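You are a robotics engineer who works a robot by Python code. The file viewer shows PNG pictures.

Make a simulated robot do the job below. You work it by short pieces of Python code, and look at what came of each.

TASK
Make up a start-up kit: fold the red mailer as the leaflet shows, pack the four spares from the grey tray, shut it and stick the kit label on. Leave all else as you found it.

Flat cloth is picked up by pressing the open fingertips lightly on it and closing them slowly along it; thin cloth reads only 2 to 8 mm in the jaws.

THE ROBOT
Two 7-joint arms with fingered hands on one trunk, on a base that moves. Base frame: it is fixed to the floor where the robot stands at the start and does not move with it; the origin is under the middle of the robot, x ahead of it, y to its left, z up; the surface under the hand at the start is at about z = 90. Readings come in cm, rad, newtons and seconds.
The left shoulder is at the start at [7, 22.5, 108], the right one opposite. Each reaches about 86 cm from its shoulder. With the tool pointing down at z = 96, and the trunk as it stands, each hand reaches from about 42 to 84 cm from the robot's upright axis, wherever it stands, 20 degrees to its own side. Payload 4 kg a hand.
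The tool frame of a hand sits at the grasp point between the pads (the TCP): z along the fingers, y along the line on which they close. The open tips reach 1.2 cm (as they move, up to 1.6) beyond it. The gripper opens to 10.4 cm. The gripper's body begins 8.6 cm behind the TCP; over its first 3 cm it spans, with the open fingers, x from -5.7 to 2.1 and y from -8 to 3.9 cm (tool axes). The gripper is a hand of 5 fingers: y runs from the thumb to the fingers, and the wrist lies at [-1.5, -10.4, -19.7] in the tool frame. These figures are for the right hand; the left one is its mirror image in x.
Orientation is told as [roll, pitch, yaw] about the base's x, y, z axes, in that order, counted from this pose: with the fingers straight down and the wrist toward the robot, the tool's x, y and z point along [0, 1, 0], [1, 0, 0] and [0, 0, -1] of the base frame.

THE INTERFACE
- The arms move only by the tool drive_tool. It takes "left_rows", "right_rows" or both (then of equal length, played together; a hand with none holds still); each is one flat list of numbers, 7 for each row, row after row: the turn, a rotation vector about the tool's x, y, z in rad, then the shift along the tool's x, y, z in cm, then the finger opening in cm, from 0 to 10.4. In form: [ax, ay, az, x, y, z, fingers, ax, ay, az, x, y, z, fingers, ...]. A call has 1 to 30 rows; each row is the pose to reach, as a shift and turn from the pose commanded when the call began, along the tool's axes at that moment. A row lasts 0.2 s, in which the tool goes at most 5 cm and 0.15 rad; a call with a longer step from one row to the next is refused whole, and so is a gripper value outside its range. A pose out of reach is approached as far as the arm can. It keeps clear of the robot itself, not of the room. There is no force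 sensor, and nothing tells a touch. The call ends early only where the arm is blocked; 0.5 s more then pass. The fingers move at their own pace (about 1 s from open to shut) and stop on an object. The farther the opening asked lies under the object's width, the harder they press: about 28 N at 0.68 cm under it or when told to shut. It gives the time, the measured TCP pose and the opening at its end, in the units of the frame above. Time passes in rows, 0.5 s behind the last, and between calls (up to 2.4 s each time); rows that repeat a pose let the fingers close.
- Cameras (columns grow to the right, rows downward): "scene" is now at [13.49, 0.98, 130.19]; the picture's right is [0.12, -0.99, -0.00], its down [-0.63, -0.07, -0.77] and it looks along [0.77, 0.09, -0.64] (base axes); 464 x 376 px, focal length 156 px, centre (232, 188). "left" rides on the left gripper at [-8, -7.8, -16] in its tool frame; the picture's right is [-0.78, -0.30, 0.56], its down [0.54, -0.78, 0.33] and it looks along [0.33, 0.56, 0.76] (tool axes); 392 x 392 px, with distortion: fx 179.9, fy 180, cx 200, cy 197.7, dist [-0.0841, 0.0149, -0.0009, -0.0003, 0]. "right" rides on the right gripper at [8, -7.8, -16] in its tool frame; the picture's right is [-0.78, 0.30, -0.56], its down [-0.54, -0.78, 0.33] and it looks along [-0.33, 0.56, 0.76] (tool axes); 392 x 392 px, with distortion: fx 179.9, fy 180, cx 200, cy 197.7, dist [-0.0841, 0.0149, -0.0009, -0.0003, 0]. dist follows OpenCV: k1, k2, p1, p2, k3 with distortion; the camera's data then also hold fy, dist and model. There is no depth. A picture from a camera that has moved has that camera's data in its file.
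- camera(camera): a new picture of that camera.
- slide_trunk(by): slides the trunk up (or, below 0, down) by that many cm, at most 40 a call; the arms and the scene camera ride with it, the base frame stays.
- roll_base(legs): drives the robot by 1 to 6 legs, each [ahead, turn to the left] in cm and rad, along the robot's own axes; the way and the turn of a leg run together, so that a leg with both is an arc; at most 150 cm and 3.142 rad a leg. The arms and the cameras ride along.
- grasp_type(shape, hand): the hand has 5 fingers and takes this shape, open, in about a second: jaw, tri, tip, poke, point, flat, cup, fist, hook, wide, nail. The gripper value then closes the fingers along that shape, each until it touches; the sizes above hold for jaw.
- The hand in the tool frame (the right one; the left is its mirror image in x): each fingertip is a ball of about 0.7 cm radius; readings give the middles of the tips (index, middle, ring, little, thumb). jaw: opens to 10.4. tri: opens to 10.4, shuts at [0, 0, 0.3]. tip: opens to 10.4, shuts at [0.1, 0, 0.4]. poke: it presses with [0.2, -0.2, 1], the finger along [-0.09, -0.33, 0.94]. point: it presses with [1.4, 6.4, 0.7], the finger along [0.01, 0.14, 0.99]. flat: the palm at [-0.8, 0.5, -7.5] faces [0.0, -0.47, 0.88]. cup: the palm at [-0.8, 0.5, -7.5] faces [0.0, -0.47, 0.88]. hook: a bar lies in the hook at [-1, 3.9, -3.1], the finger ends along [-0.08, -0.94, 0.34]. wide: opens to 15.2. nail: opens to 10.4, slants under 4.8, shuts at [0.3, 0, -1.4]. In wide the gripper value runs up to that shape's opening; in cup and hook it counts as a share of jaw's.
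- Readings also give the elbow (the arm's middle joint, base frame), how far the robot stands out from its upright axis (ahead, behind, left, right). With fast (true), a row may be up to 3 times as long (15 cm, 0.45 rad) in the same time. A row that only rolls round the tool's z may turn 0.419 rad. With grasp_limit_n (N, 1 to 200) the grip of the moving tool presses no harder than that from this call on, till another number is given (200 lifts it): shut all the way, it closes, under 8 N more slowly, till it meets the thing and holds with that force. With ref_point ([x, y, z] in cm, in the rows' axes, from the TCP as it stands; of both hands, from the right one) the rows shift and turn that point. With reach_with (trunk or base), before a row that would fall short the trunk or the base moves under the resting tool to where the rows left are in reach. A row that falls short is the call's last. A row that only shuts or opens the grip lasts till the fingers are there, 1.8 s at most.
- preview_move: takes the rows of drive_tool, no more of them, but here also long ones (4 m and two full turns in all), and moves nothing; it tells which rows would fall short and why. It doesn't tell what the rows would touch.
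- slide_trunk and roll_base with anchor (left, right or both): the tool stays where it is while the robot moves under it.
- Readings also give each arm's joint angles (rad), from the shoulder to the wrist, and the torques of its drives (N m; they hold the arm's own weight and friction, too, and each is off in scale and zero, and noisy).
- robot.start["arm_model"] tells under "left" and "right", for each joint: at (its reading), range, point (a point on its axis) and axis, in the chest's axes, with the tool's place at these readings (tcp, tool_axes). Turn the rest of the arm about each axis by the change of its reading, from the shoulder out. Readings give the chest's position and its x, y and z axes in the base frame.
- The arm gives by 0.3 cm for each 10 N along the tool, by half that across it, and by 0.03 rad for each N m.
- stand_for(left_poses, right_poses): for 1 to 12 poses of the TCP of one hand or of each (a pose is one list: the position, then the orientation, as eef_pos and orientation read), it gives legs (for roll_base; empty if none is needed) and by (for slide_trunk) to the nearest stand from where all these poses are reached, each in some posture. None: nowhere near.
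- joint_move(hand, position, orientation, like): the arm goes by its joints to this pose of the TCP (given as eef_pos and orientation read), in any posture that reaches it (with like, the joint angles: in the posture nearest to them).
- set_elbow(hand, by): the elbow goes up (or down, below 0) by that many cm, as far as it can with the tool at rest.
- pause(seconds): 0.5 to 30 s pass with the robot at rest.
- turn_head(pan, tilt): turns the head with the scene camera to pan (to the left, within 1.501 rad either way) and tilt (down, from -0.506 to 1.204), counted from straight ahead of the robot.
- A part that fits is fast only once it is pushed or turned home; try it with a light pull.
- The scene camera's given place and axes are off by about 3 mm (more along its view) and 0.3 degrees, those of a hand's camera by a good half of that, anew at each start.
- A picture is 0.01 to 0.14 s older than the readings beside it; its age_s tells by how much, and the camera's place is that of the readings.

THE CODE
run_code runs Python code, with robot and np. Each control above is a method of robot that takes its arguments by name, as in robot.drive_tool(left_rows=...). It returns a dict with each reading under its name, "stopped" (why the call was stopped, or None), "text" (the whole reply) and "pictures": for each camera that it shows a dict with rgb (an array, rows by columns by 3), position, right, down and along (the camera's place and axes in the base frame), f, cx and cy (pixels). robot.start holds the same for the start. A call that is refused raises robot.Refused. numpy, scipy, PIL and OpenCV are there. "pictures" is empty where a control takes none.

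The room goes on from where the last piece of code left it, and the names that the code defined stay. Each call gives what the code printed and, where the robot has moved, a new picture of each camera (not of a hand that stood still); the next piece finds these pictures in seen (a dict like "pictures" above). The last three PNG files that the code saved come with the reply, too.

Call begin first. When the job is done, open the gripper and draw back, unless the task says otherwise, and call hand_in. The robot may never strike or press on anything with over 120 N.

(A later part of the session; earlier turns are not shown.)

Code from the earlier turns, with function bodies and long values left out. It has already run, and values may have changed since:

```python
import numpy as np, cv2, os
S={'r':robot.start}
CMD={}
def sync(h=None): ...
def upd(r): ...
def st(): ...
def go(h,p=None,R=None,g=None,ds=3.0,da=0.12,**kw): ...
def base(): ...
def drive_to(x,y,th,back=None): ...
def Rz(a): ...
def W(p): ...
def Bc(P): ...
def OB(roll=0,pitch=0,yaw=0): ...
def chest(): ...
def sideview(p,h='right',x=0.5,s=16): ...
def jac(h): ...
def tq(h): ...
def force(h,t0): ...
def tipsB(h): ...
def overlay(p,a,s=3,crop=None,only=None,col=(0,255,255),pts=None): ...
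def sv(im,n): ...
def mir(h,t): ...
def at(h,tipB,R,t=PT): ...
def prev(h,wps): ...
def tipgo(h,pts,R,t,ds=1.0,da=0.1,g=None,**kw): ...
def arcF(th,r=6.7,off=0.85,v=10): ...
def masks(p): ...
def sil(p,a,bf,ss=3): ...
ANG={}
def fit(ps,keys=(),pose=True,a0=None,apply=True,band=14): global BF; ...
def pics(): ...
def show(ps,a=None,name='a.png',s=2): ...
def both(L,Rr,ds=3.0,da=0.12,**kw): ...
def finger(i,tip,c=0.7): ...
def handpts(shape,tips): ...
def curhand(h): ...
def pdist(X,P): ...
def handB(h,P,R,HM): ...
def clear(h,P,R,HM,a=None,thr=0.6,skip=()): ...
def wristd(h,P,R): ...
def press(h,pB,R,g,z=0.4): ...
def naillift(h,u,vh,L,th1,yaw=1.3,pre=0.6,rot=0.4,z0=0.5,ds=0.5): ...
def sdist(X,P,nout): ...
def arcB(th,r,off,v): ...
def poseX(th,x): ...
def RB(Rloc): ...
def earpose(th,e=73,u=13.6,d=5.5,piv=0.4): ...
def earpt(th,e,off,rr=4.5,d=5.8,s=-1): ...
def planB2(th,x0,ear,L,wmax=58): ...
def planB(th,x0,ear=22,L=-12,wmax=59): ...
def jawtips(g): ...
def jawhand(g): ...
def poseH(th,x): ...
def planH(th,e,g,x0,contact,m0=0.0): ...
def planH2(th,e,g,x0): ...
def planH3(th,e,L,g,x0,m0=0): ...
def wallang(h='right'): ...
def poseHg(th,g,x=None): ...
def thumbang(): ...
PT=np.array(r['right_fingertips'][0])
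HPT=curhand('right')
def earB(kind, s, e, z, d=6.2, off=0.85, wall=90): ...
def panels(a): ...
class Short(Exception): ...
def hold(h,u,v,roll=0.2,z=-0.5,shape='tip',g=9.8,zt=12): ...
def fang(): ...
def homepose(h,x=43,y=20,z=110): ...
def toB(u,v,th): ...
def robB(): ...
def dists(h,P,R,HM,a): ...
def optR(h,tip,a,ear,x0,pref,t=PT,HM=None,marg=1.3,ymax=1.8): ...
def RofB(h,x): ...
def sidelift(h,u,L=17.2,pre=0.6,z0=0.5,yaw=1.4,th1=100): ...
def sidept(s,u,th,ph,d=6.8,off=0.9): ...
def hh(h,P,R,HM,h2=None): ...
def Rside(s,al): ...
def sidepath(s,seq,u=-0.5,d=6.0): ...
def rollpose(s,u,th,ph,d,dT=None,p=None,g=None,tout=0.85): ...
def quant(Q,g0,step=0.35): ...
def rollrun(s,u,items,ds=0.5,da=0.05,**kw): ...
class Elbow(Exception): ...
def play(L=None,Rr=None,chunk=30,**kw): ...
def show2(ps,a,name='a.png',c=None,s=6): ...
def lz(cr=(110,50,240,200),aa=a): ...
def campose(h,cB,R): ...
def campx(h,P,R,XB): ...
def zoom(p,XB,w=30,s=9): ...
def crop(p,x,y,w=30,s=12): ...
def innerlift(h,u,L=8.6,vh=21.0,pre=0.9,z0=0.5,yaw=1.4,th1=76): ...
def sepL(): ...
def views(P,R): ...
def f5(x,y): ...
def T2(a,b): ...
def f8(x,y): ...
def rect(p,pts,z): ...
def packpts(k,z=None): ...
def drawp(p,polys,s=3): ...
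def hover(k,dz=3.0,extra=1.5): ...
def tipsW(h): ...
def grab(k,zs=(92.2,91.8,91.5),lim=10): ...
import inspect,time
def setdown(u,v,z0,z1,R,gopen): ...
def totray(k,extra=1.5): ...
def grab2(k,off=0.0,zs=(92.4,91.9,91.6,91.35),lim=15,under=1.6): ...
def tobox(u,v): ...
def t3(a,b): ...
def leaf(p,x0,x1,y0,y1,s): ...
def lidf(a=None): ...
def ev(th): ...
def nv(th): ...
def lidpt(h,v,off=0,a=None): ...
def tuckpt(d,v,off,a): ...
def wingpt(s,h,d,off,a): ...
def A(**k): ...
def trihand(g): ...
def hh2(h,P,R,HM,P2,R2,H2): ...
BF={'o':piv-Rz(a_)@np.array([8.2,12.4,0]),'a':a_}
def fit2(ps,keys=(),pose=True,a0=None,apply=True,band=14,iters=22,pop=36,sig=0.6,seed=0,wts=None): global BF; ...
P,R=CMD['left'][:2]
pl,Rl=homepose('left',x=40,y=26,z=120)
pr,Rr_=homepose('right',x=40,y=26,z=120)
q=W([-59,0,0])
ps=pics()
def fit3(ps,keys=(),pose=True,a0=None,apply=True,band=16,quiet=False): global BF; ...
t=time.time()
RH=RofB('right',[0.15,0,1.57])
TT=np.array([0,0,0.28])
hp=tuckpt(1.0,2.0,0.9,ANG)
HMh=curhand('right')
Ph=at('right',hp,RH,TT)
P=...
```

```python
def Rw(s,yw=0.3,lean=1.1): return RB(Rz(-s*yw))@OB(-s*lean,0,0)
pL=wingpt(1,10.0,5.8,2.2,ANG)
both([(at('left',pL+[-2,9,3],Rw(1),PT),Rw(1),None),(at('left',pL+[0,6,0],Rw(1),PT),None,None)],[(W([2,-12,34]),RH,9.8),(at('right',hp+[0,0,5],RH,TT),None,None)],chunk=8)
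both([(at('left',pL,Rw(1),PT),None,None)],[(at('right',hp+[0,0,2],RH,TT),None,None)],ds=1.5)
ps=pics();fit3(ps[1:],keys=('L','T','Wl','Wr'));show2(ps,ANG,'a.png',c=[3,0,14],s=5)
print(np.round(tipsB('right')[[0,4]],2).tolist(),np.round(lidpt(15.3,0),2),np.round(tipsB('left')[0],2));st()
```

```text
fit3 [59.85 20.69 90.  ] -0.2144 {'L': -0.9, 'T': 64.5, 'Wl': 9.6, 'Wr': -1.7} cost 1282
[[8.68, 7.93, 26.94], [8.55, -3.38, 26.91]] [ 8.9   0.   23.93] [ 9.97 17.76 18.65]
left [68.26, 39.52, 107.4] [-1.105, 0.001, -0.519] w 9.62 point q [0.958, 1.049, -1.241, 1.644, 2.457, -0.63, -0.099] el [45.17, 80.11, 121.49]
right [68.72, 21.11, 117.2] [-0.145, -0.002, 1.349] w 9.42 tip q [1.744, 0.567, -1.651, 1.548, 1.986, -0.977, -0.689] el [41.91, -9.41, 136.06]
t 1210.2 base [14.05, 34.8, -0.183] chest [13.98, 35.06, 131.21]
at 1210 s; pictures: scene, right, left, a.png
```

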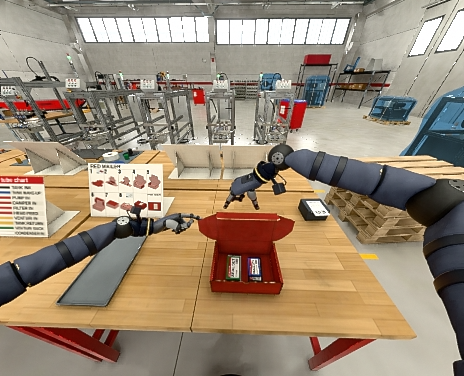

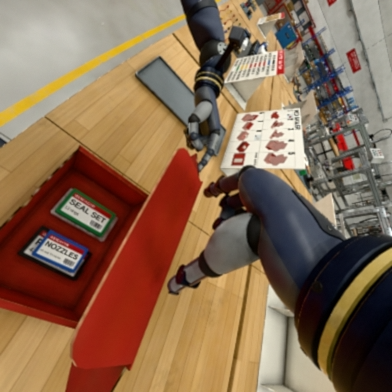

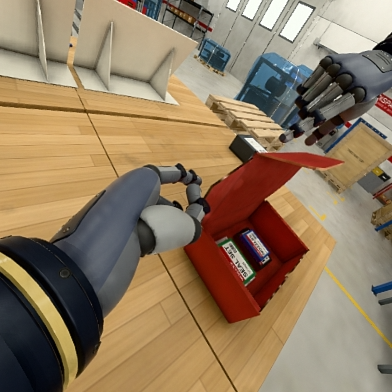

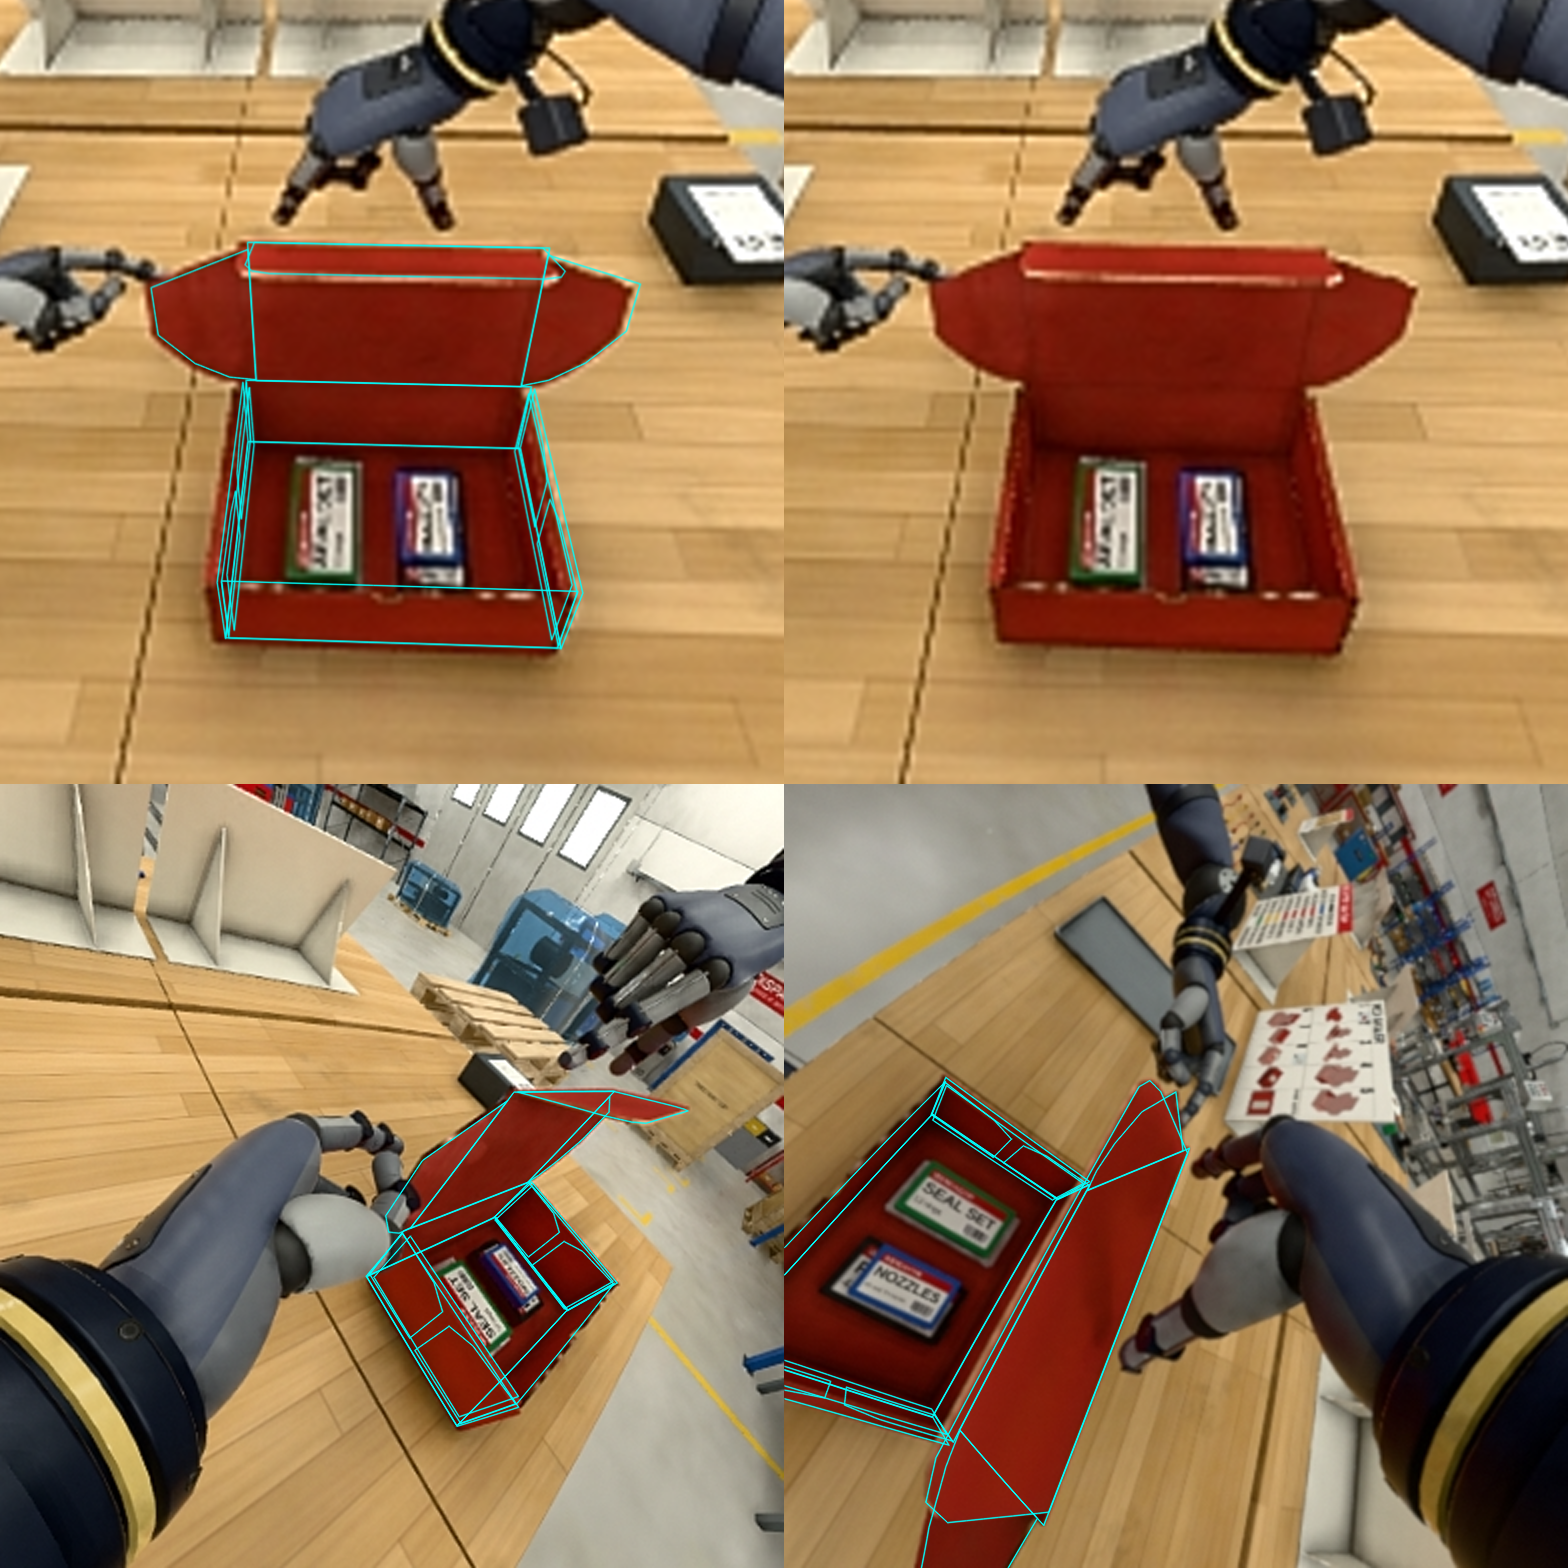

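```python
def ridge(h,v,zs=(25.4,24.8,24.3,23.9),e=0.95,R=None):
    u=lidpt(15.3,0)[0]-e
    tipgo(h,[[u,v,26.8]],R,TT,ds=1);t0=tq(h)
    for z in zs:
        tipgo(h,[[u,v,z]],R,TT,ds=0.6);F=force(h,t0)
        print(z,np.round(tipsB(h)[[0,4]],2).tolist(),np.round(F,1))
        if F[2]>17: break
    return t0
RH=RofB('right',[0.15,0,1.57])
tr0=ridge('right',2.0,R=RH)
ps=pics();ANG.update(T=78);fit3(ps[1:],keys=('L','T','Wl'));show2(ps,ANG,'a.png',c=[3,0,14],s=5)
```

```text
25.4 [[8.12, 7.7, 25.17], [8.08, -3.61, 25.15]] [ 1.4  1.8 -0.4]
24.8 [[8.04, 7.73, 24.99], [8.08, -3.66, 24.96]] [-0.2  0.1  5.2]
24.3 [[8.12, 7.67, 24.8], [8.12, -3.63, 24.86]] [1.2 1.4 9.5]
right err [0.13 0.11 0.67] 0.015
23.9 [[8.05, 7.78, 24.69], [7.99, -3.88, 24.83]] [ 1.4  1.9 12.1]
fit3 [59.82 20.78 90.  ] -0.2122 {'L': -1.0, 'T': 83.0, 'Wl': 9.2} cost 1498
at 1214 s; pictures: scene, right, a.png
```

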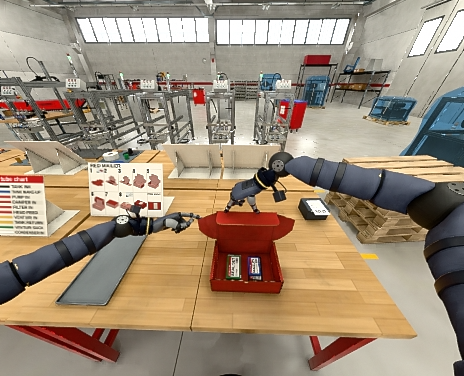

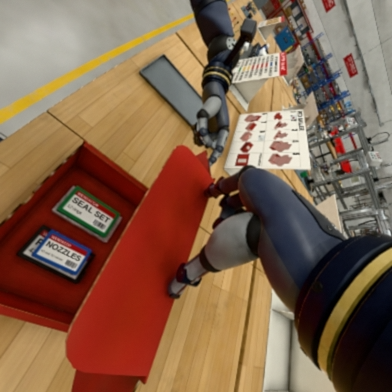

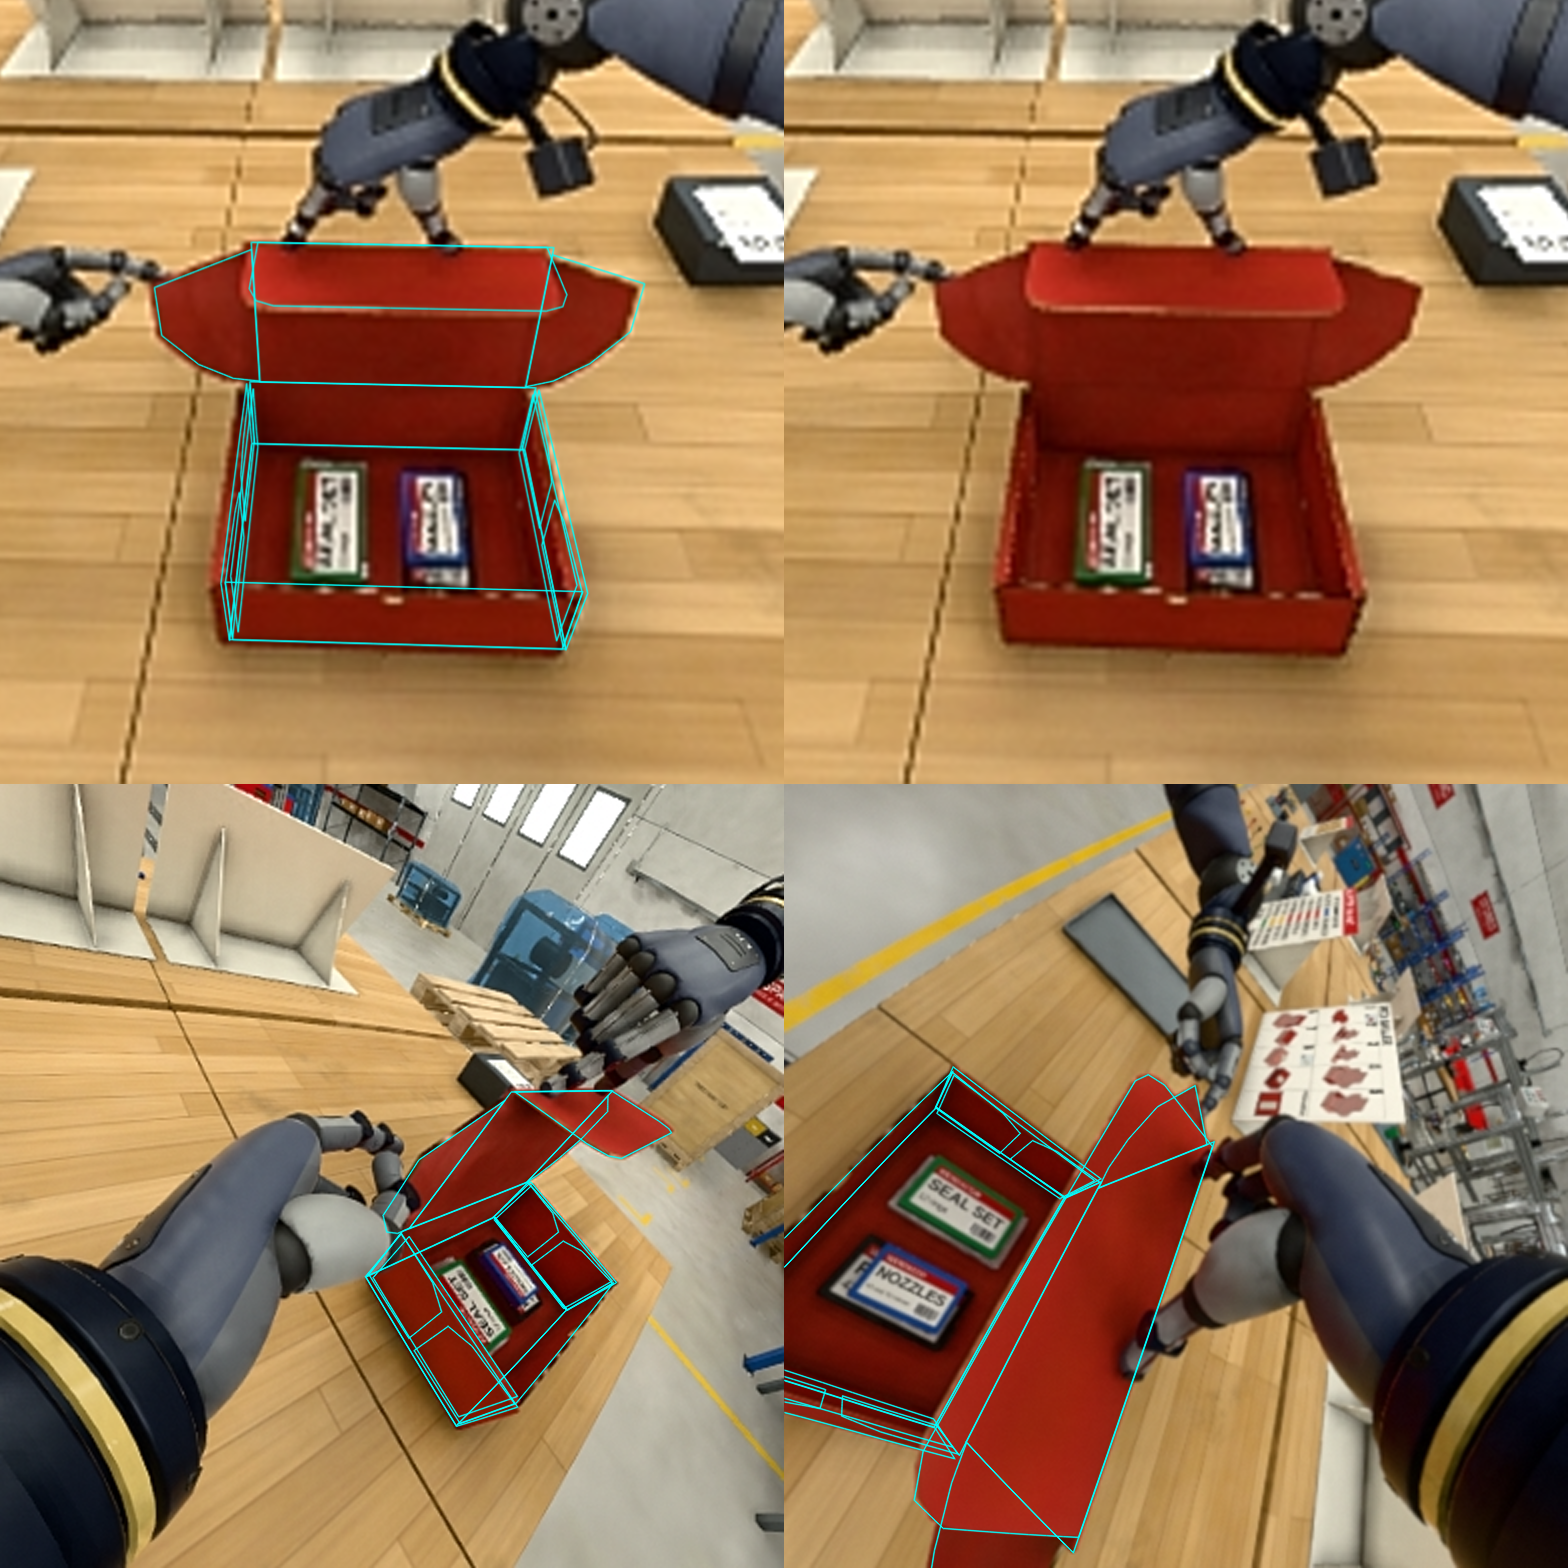

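```python
go('right',CMD['right'][0]+[0,0,-0.25],ds=0.5);tl0=tq('left')
def wingpush(h,ws,d=5.8,hgt=10.0,ds=0.7):
    s=1 if h=='left' else -1;k='Wl' if s>0 else 'Wr'
    tipgo(h,[wingpt(s,hgt,d,0.85,A(**{k:w})) for w in ws],[Rw(s,0.3*(1-w/120)) for w in ws],PT,ds=ds)
wingpush('left',[5,20,35,55])
print(np.round(tipsB('left')[0],2),np.round(force('left',tl0),1),np.round(force('right',tr0),1))
ps=pics();ANG.update(Wl=52);fit3(ps[1:],keys=('L','T','Wl'));show2(ps,ANG,'a.png',c=[3,0,14],s=5)
```

```text
right err [-0.02  0.02  0.87] 0.02
[ 4.52 15.51 18.95] [3.5 2.  2.6] [-1.4  0.5 15.1]
fit3 [59.57 20.77 90.  ] -0.2095 {'L': -1.1, 'T': 91.3, 'Wl': 47.6} cost 1315
at 1217 s; pictures: scene, left, a.png
```

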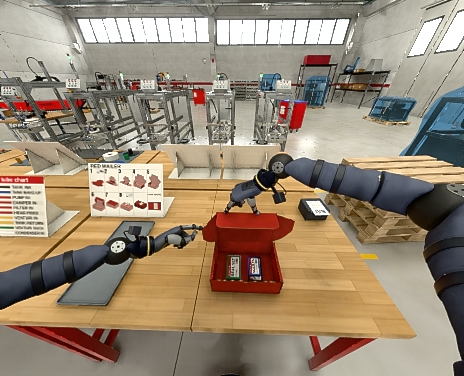

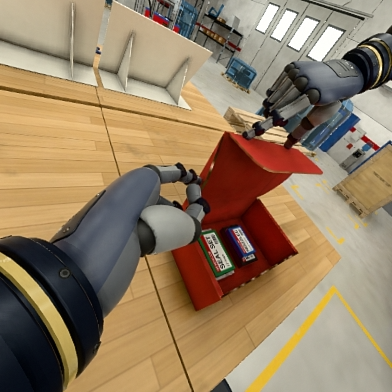

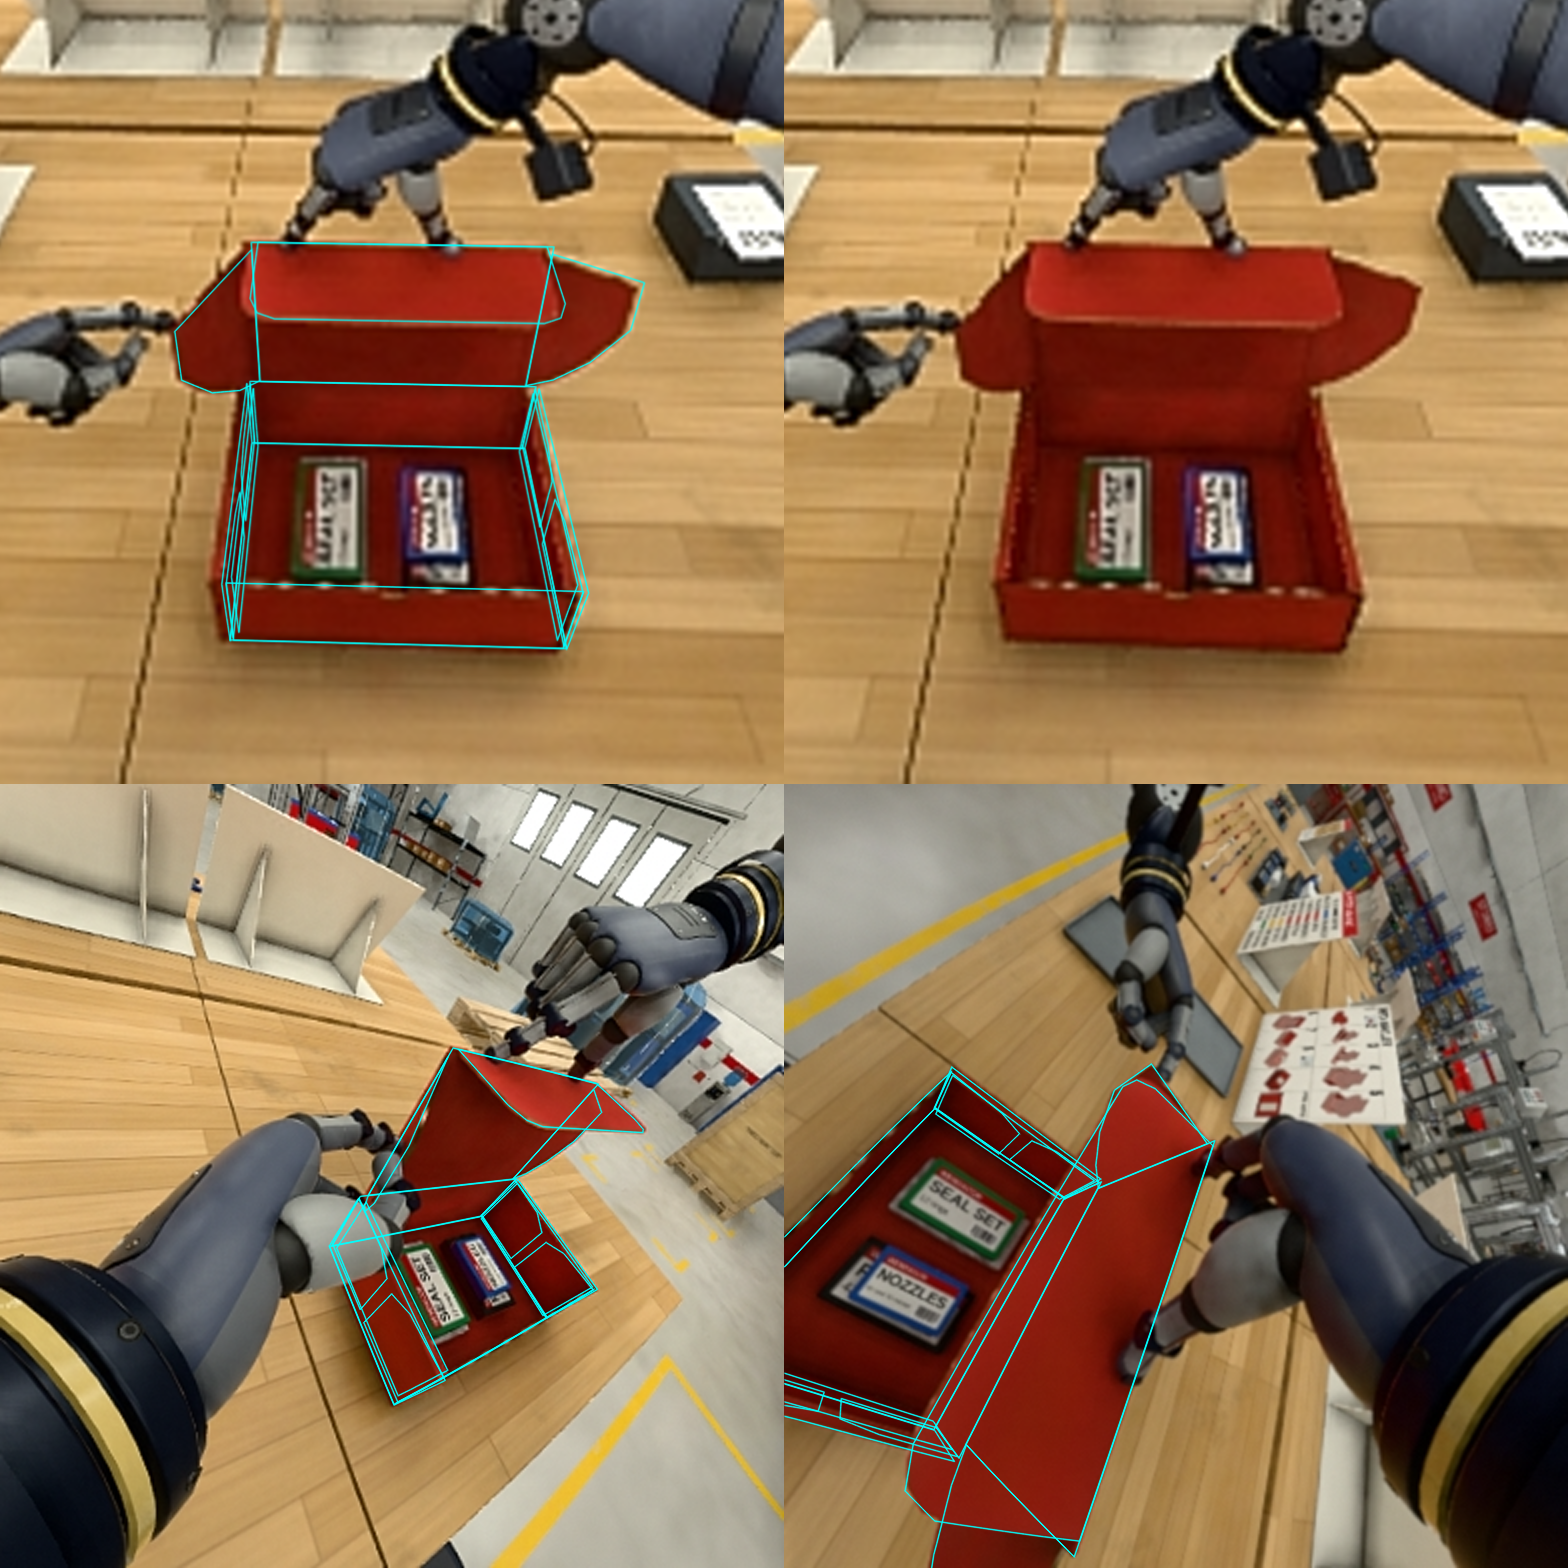

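```python
wingpush('left',[70,85,100])
print(np.round(tipsB('left')[0],2),np.round(force('left',tl0),1),np.round(force('right',tr0),1))
ps=pics();ANG.update(Wl=97);fit3(ps[1:],keys=('L','T'));show2(ps,ANG,'a.png',c=[3,0,14],s=5)
```

```text
[ 2.78 11.23 18.78] [-3.3 20.8 10.9] [ 0.4  0.9 13.9]
fit3 [59.7  20.84 90.  ] -0.2126 {'L': -0.8, 'T': 89.8} cost 2281
at 1220 s; pictures: scene, right, left, a.png
```

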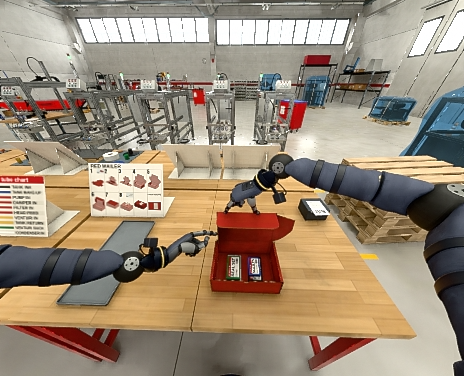

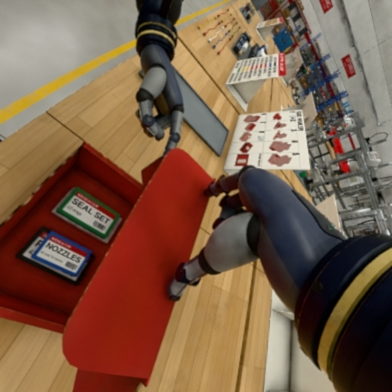

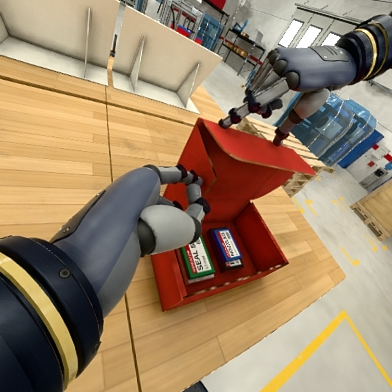

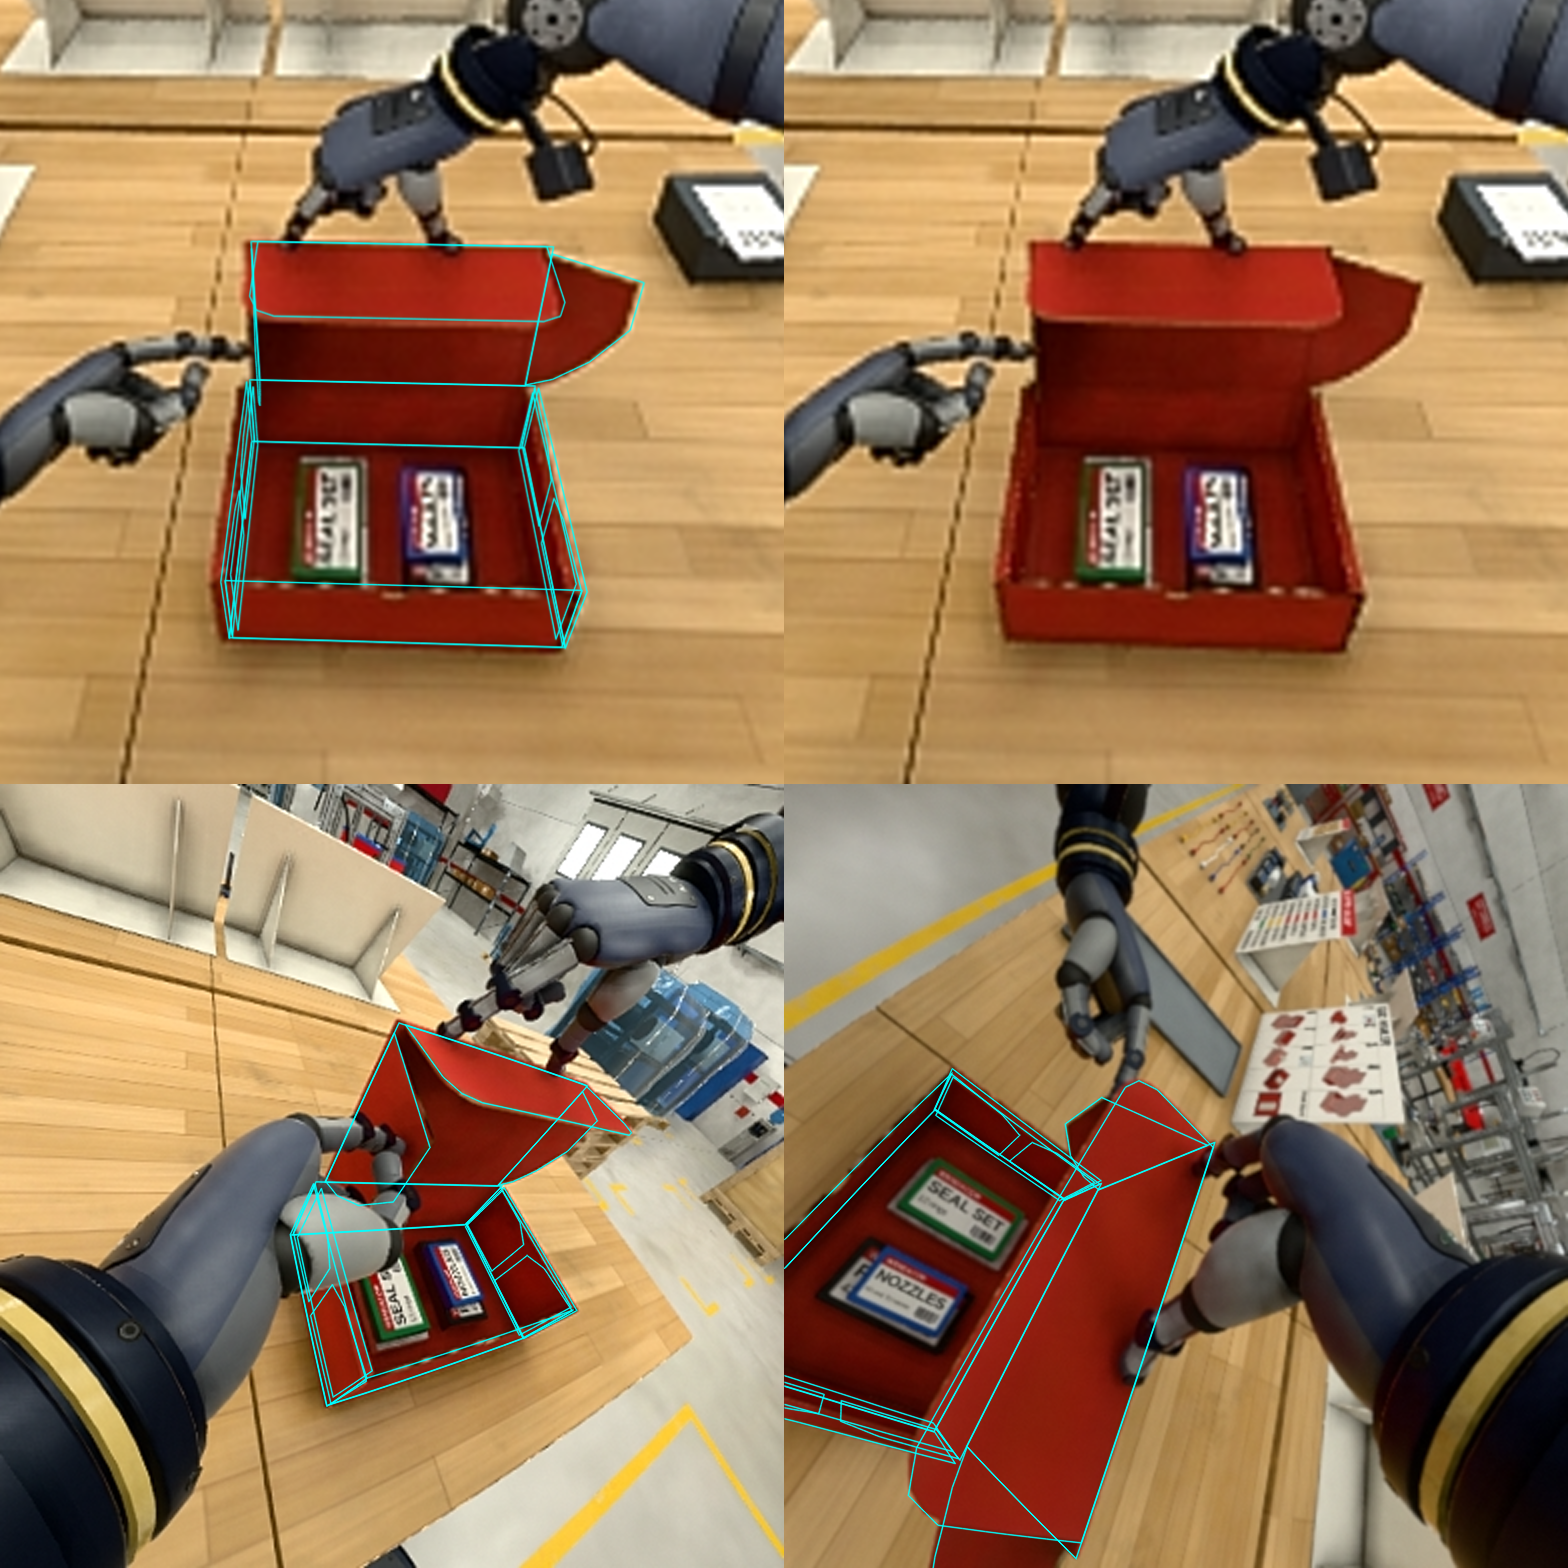

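```python
wingpush('left',[85,70,55,45],ds=1.2)
tipgo('left',[[2,23,22]],Rw(1,0.2),PT,ds=2)
go('right',CMD['right'][0]+[0,0,2.5],ds=0.8)
both([(W([-2,24,32]),RofB('left',[0.15,-0.2,1.3]),None)],[(CMD['right'][0]+[0,0,6],None,None),(W([-2,-24,32]),RofB('right',[0.15,-0.2,1.3]),None)],chunk=8)
upd(robot.grasp_type(shape='tip',hand='left'));upd(robot.grasp_type(shape='point',hand='right'));sync()
CMD['left'][2]=S['r']['left_width'];CMD['right'][2]=S['r']['right_width'];go('left',g=9.8)
ps=pics();ANG.update(Wl=62,T=65);fit3(ps[1:],keys=('L','T','Wl','Wr'));show2(ps,ANG,'a.png',c=[3,0,14],s=5);st()
```

```text
fit3 [59.76 20.71 90.  ] -0.1903 {'L': -2.3, 'T': 69.1, 'Wl': 55.9, 'Wr': 5.8} cost 606
left [63.0, 44.77, 122.05] [0.148, -0.198, -1.511] w 9.27 tip q [1.269, 1.171, -0.925, 2.046, 1.899, -1.133, -0.52] el [44.32, 82.46, 127.62]
right [52.86, -2.26, 121.96] [-0.148, -0.202, 1.087] w 0.03 point q [1.798, 1.468, -1.546, 1.946, 2.208, -1.1, -0.89] el [15.6, -21.17, 132.08]
t 1237.1 base [14.05, 34.8, -0.183] chest [14.05, 34.95, 130.78]
at 1237 s; pictures: scene, right, left, a.png
```

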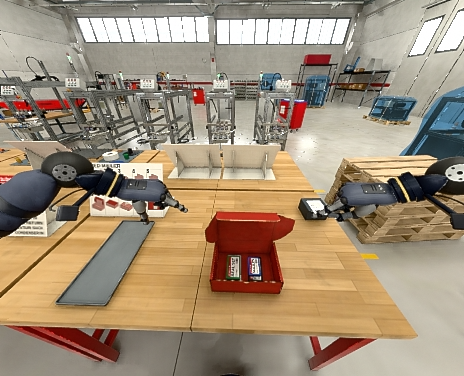

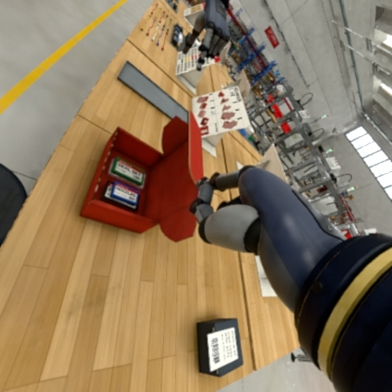

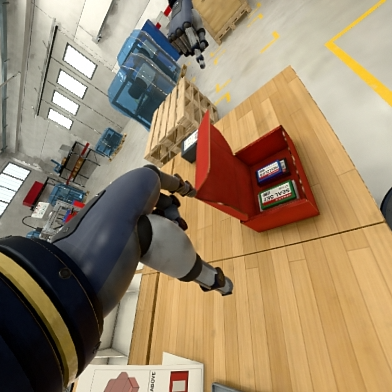

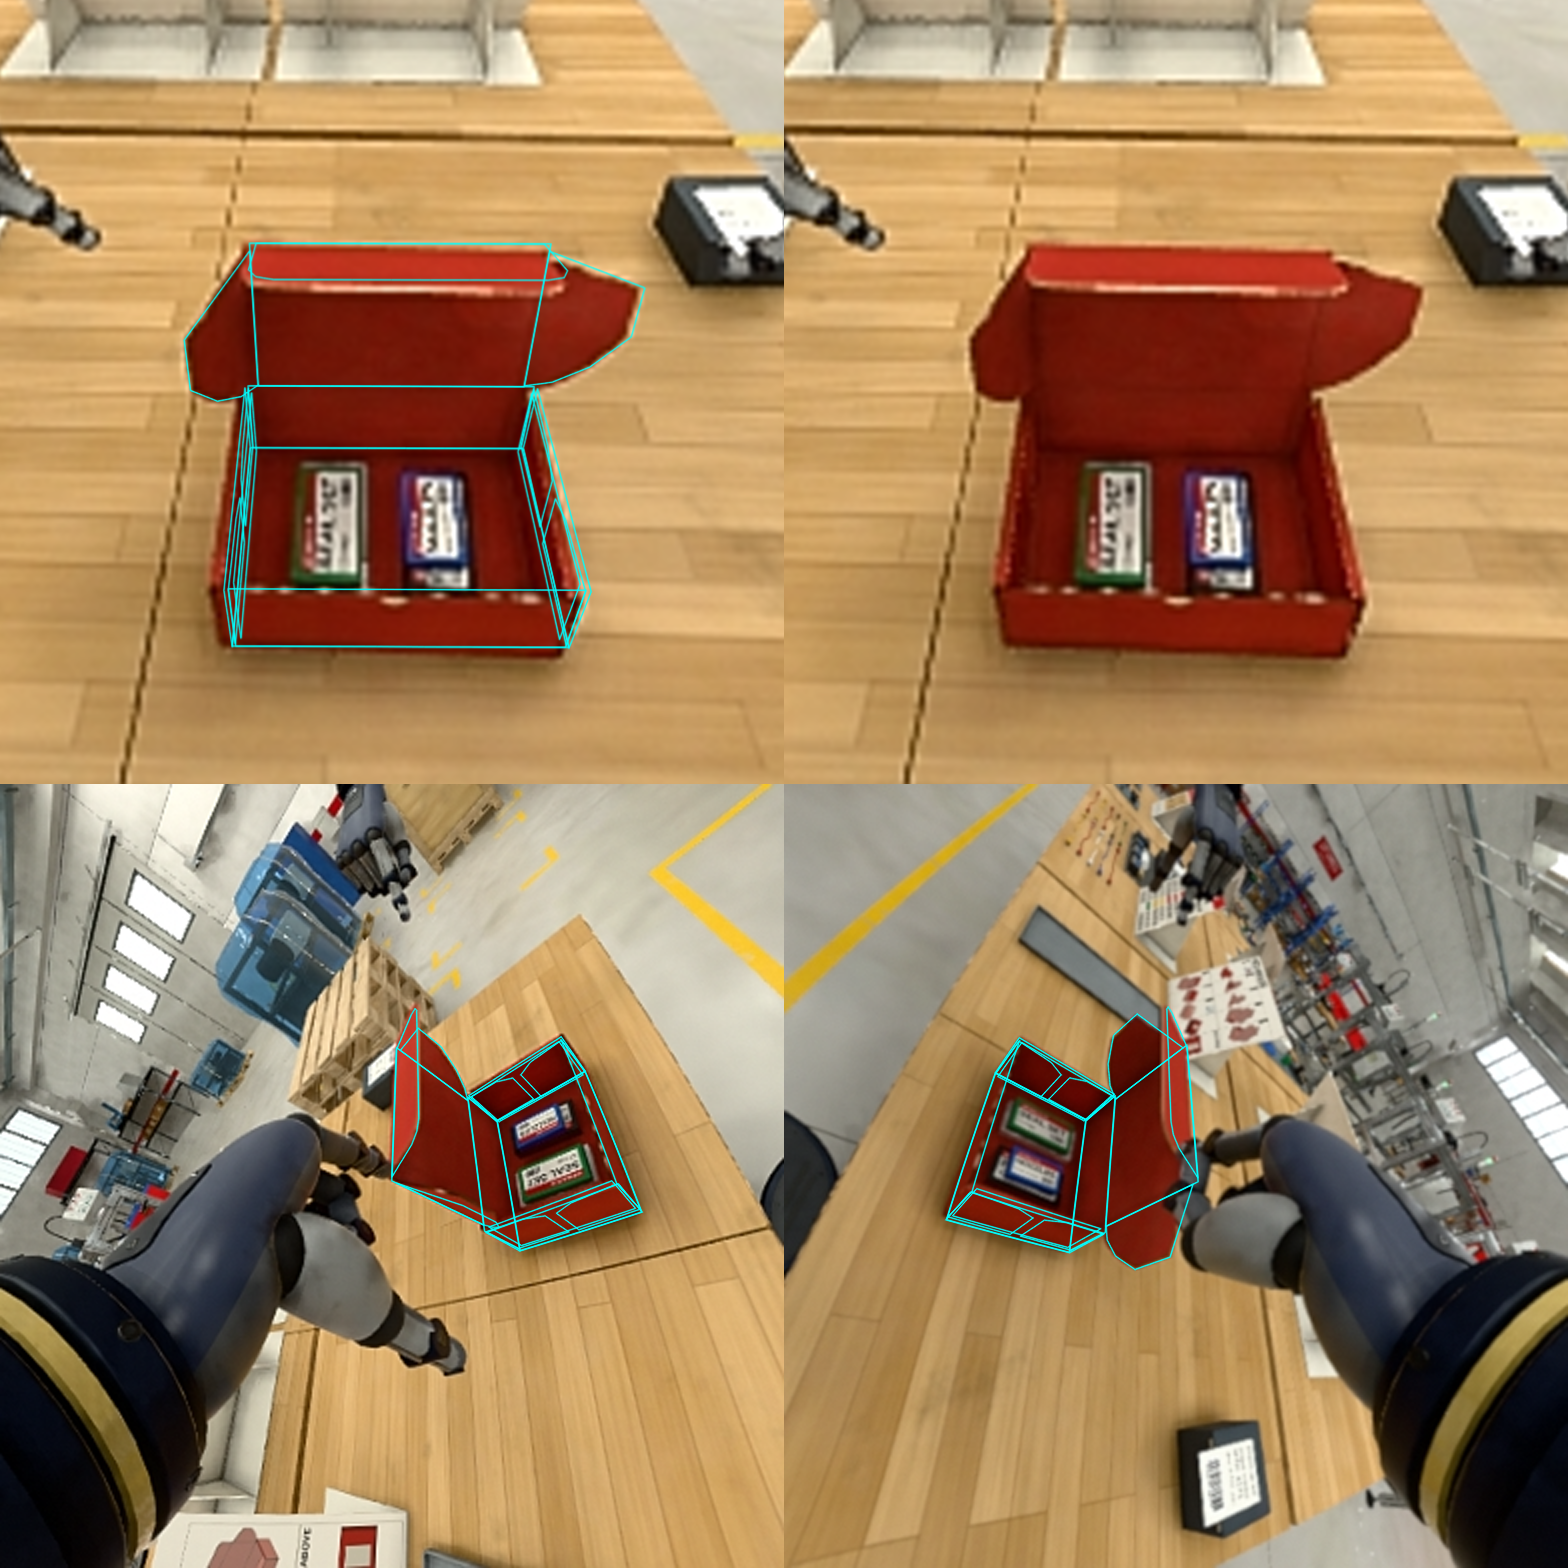

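```python
print(np.round(S['r']['right_fingertips'],2).tolist());CMD['right'][2]=9.6
BF['a']=-0.21;ANG.update(L=-1,Wr=0)
RHl=RofB('left',[0.15,0,1.57]);hp=np.array([lidpt(15.3,0)[0]-0.95,-2.0,25.2])
pR=wingpt(-1,10.0,5.8,2.2,ANG)
both([(W([3,12,34]),RHl,9.8),(at('left',hp+[0,0,5],RHl,TT),None,None)],[(at('right',pR+[-3,-10,4],Rw(-1),PT),Rw(-1),None),(at('right',pR+[0,-6,0],Rw(-1),PT),None,None)],chunk=8)
print(np.round(S['r']['right_fingertips'],2).tolist())
both([(at('left',hp+[0,0,2],RHl,TT),None,None)],[(at('right',pR,Rw(-1),PT),None,None)],ds=1.5)
ps=pics();fit3(ps[1:],keys=('L','T','Wl','Wr'));show2(ps,ANG,'a.png',c=[3,0,14],s=5)
print(np.round(tipsB('left')[[0,4]],2).tolist(),np.round(lidpt(15.3,0),2),np.round(tipsB('right')[0],2));st()
```

```text
[[1.33, 5.78, 0.32], [-1.0, -0.67, -5.74], [-2.49, -0.96, -6.24], [-3.76, -0.99, -6.73], [1.85, 3.01, -2.67]]
[[1.33, 5.78, 0.32], [-1.0, -0.67, -5.74], [-2.49, -0.96, -6.24], [-3.76, -0.99, -6.73], [1.85, 3.01, -2.67]]
fit3 [59.69 20.57 90.  ] -0.2218 {'L': -0.7, 'T': 68.1, 'Wl': 60.6, 'Wr': -0.0} cost 1682
[[8.02, -7.5, 26.97], [7.98, 3.81, 27.2]] [ 8.85  0.   23.94] [ 10.57 -16.68  18.36]
left [67.09, 16.97, 117.4] [0.154, 0.0, -1.78] w 9.27 tip q [1.482, 0.237, -1.227, 1.391, 1.6, -1.234, -0.531] el [57.8, 55.66, 128.48]
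right [60.66, 0.54, 107.33] [1.096, 0.001, 0.094] w 0.03 point q [0.902, 1.206, -1.166, 1.525, 2.628, -0.82, -0.276] el [21.45, -19.84, 122.71]
t 1242.8 base [14.05, 34.8, -0.183] chest [13.9, 35.19, 130.34]
at 1243 s; pictures: scene, right, left, a.png
```

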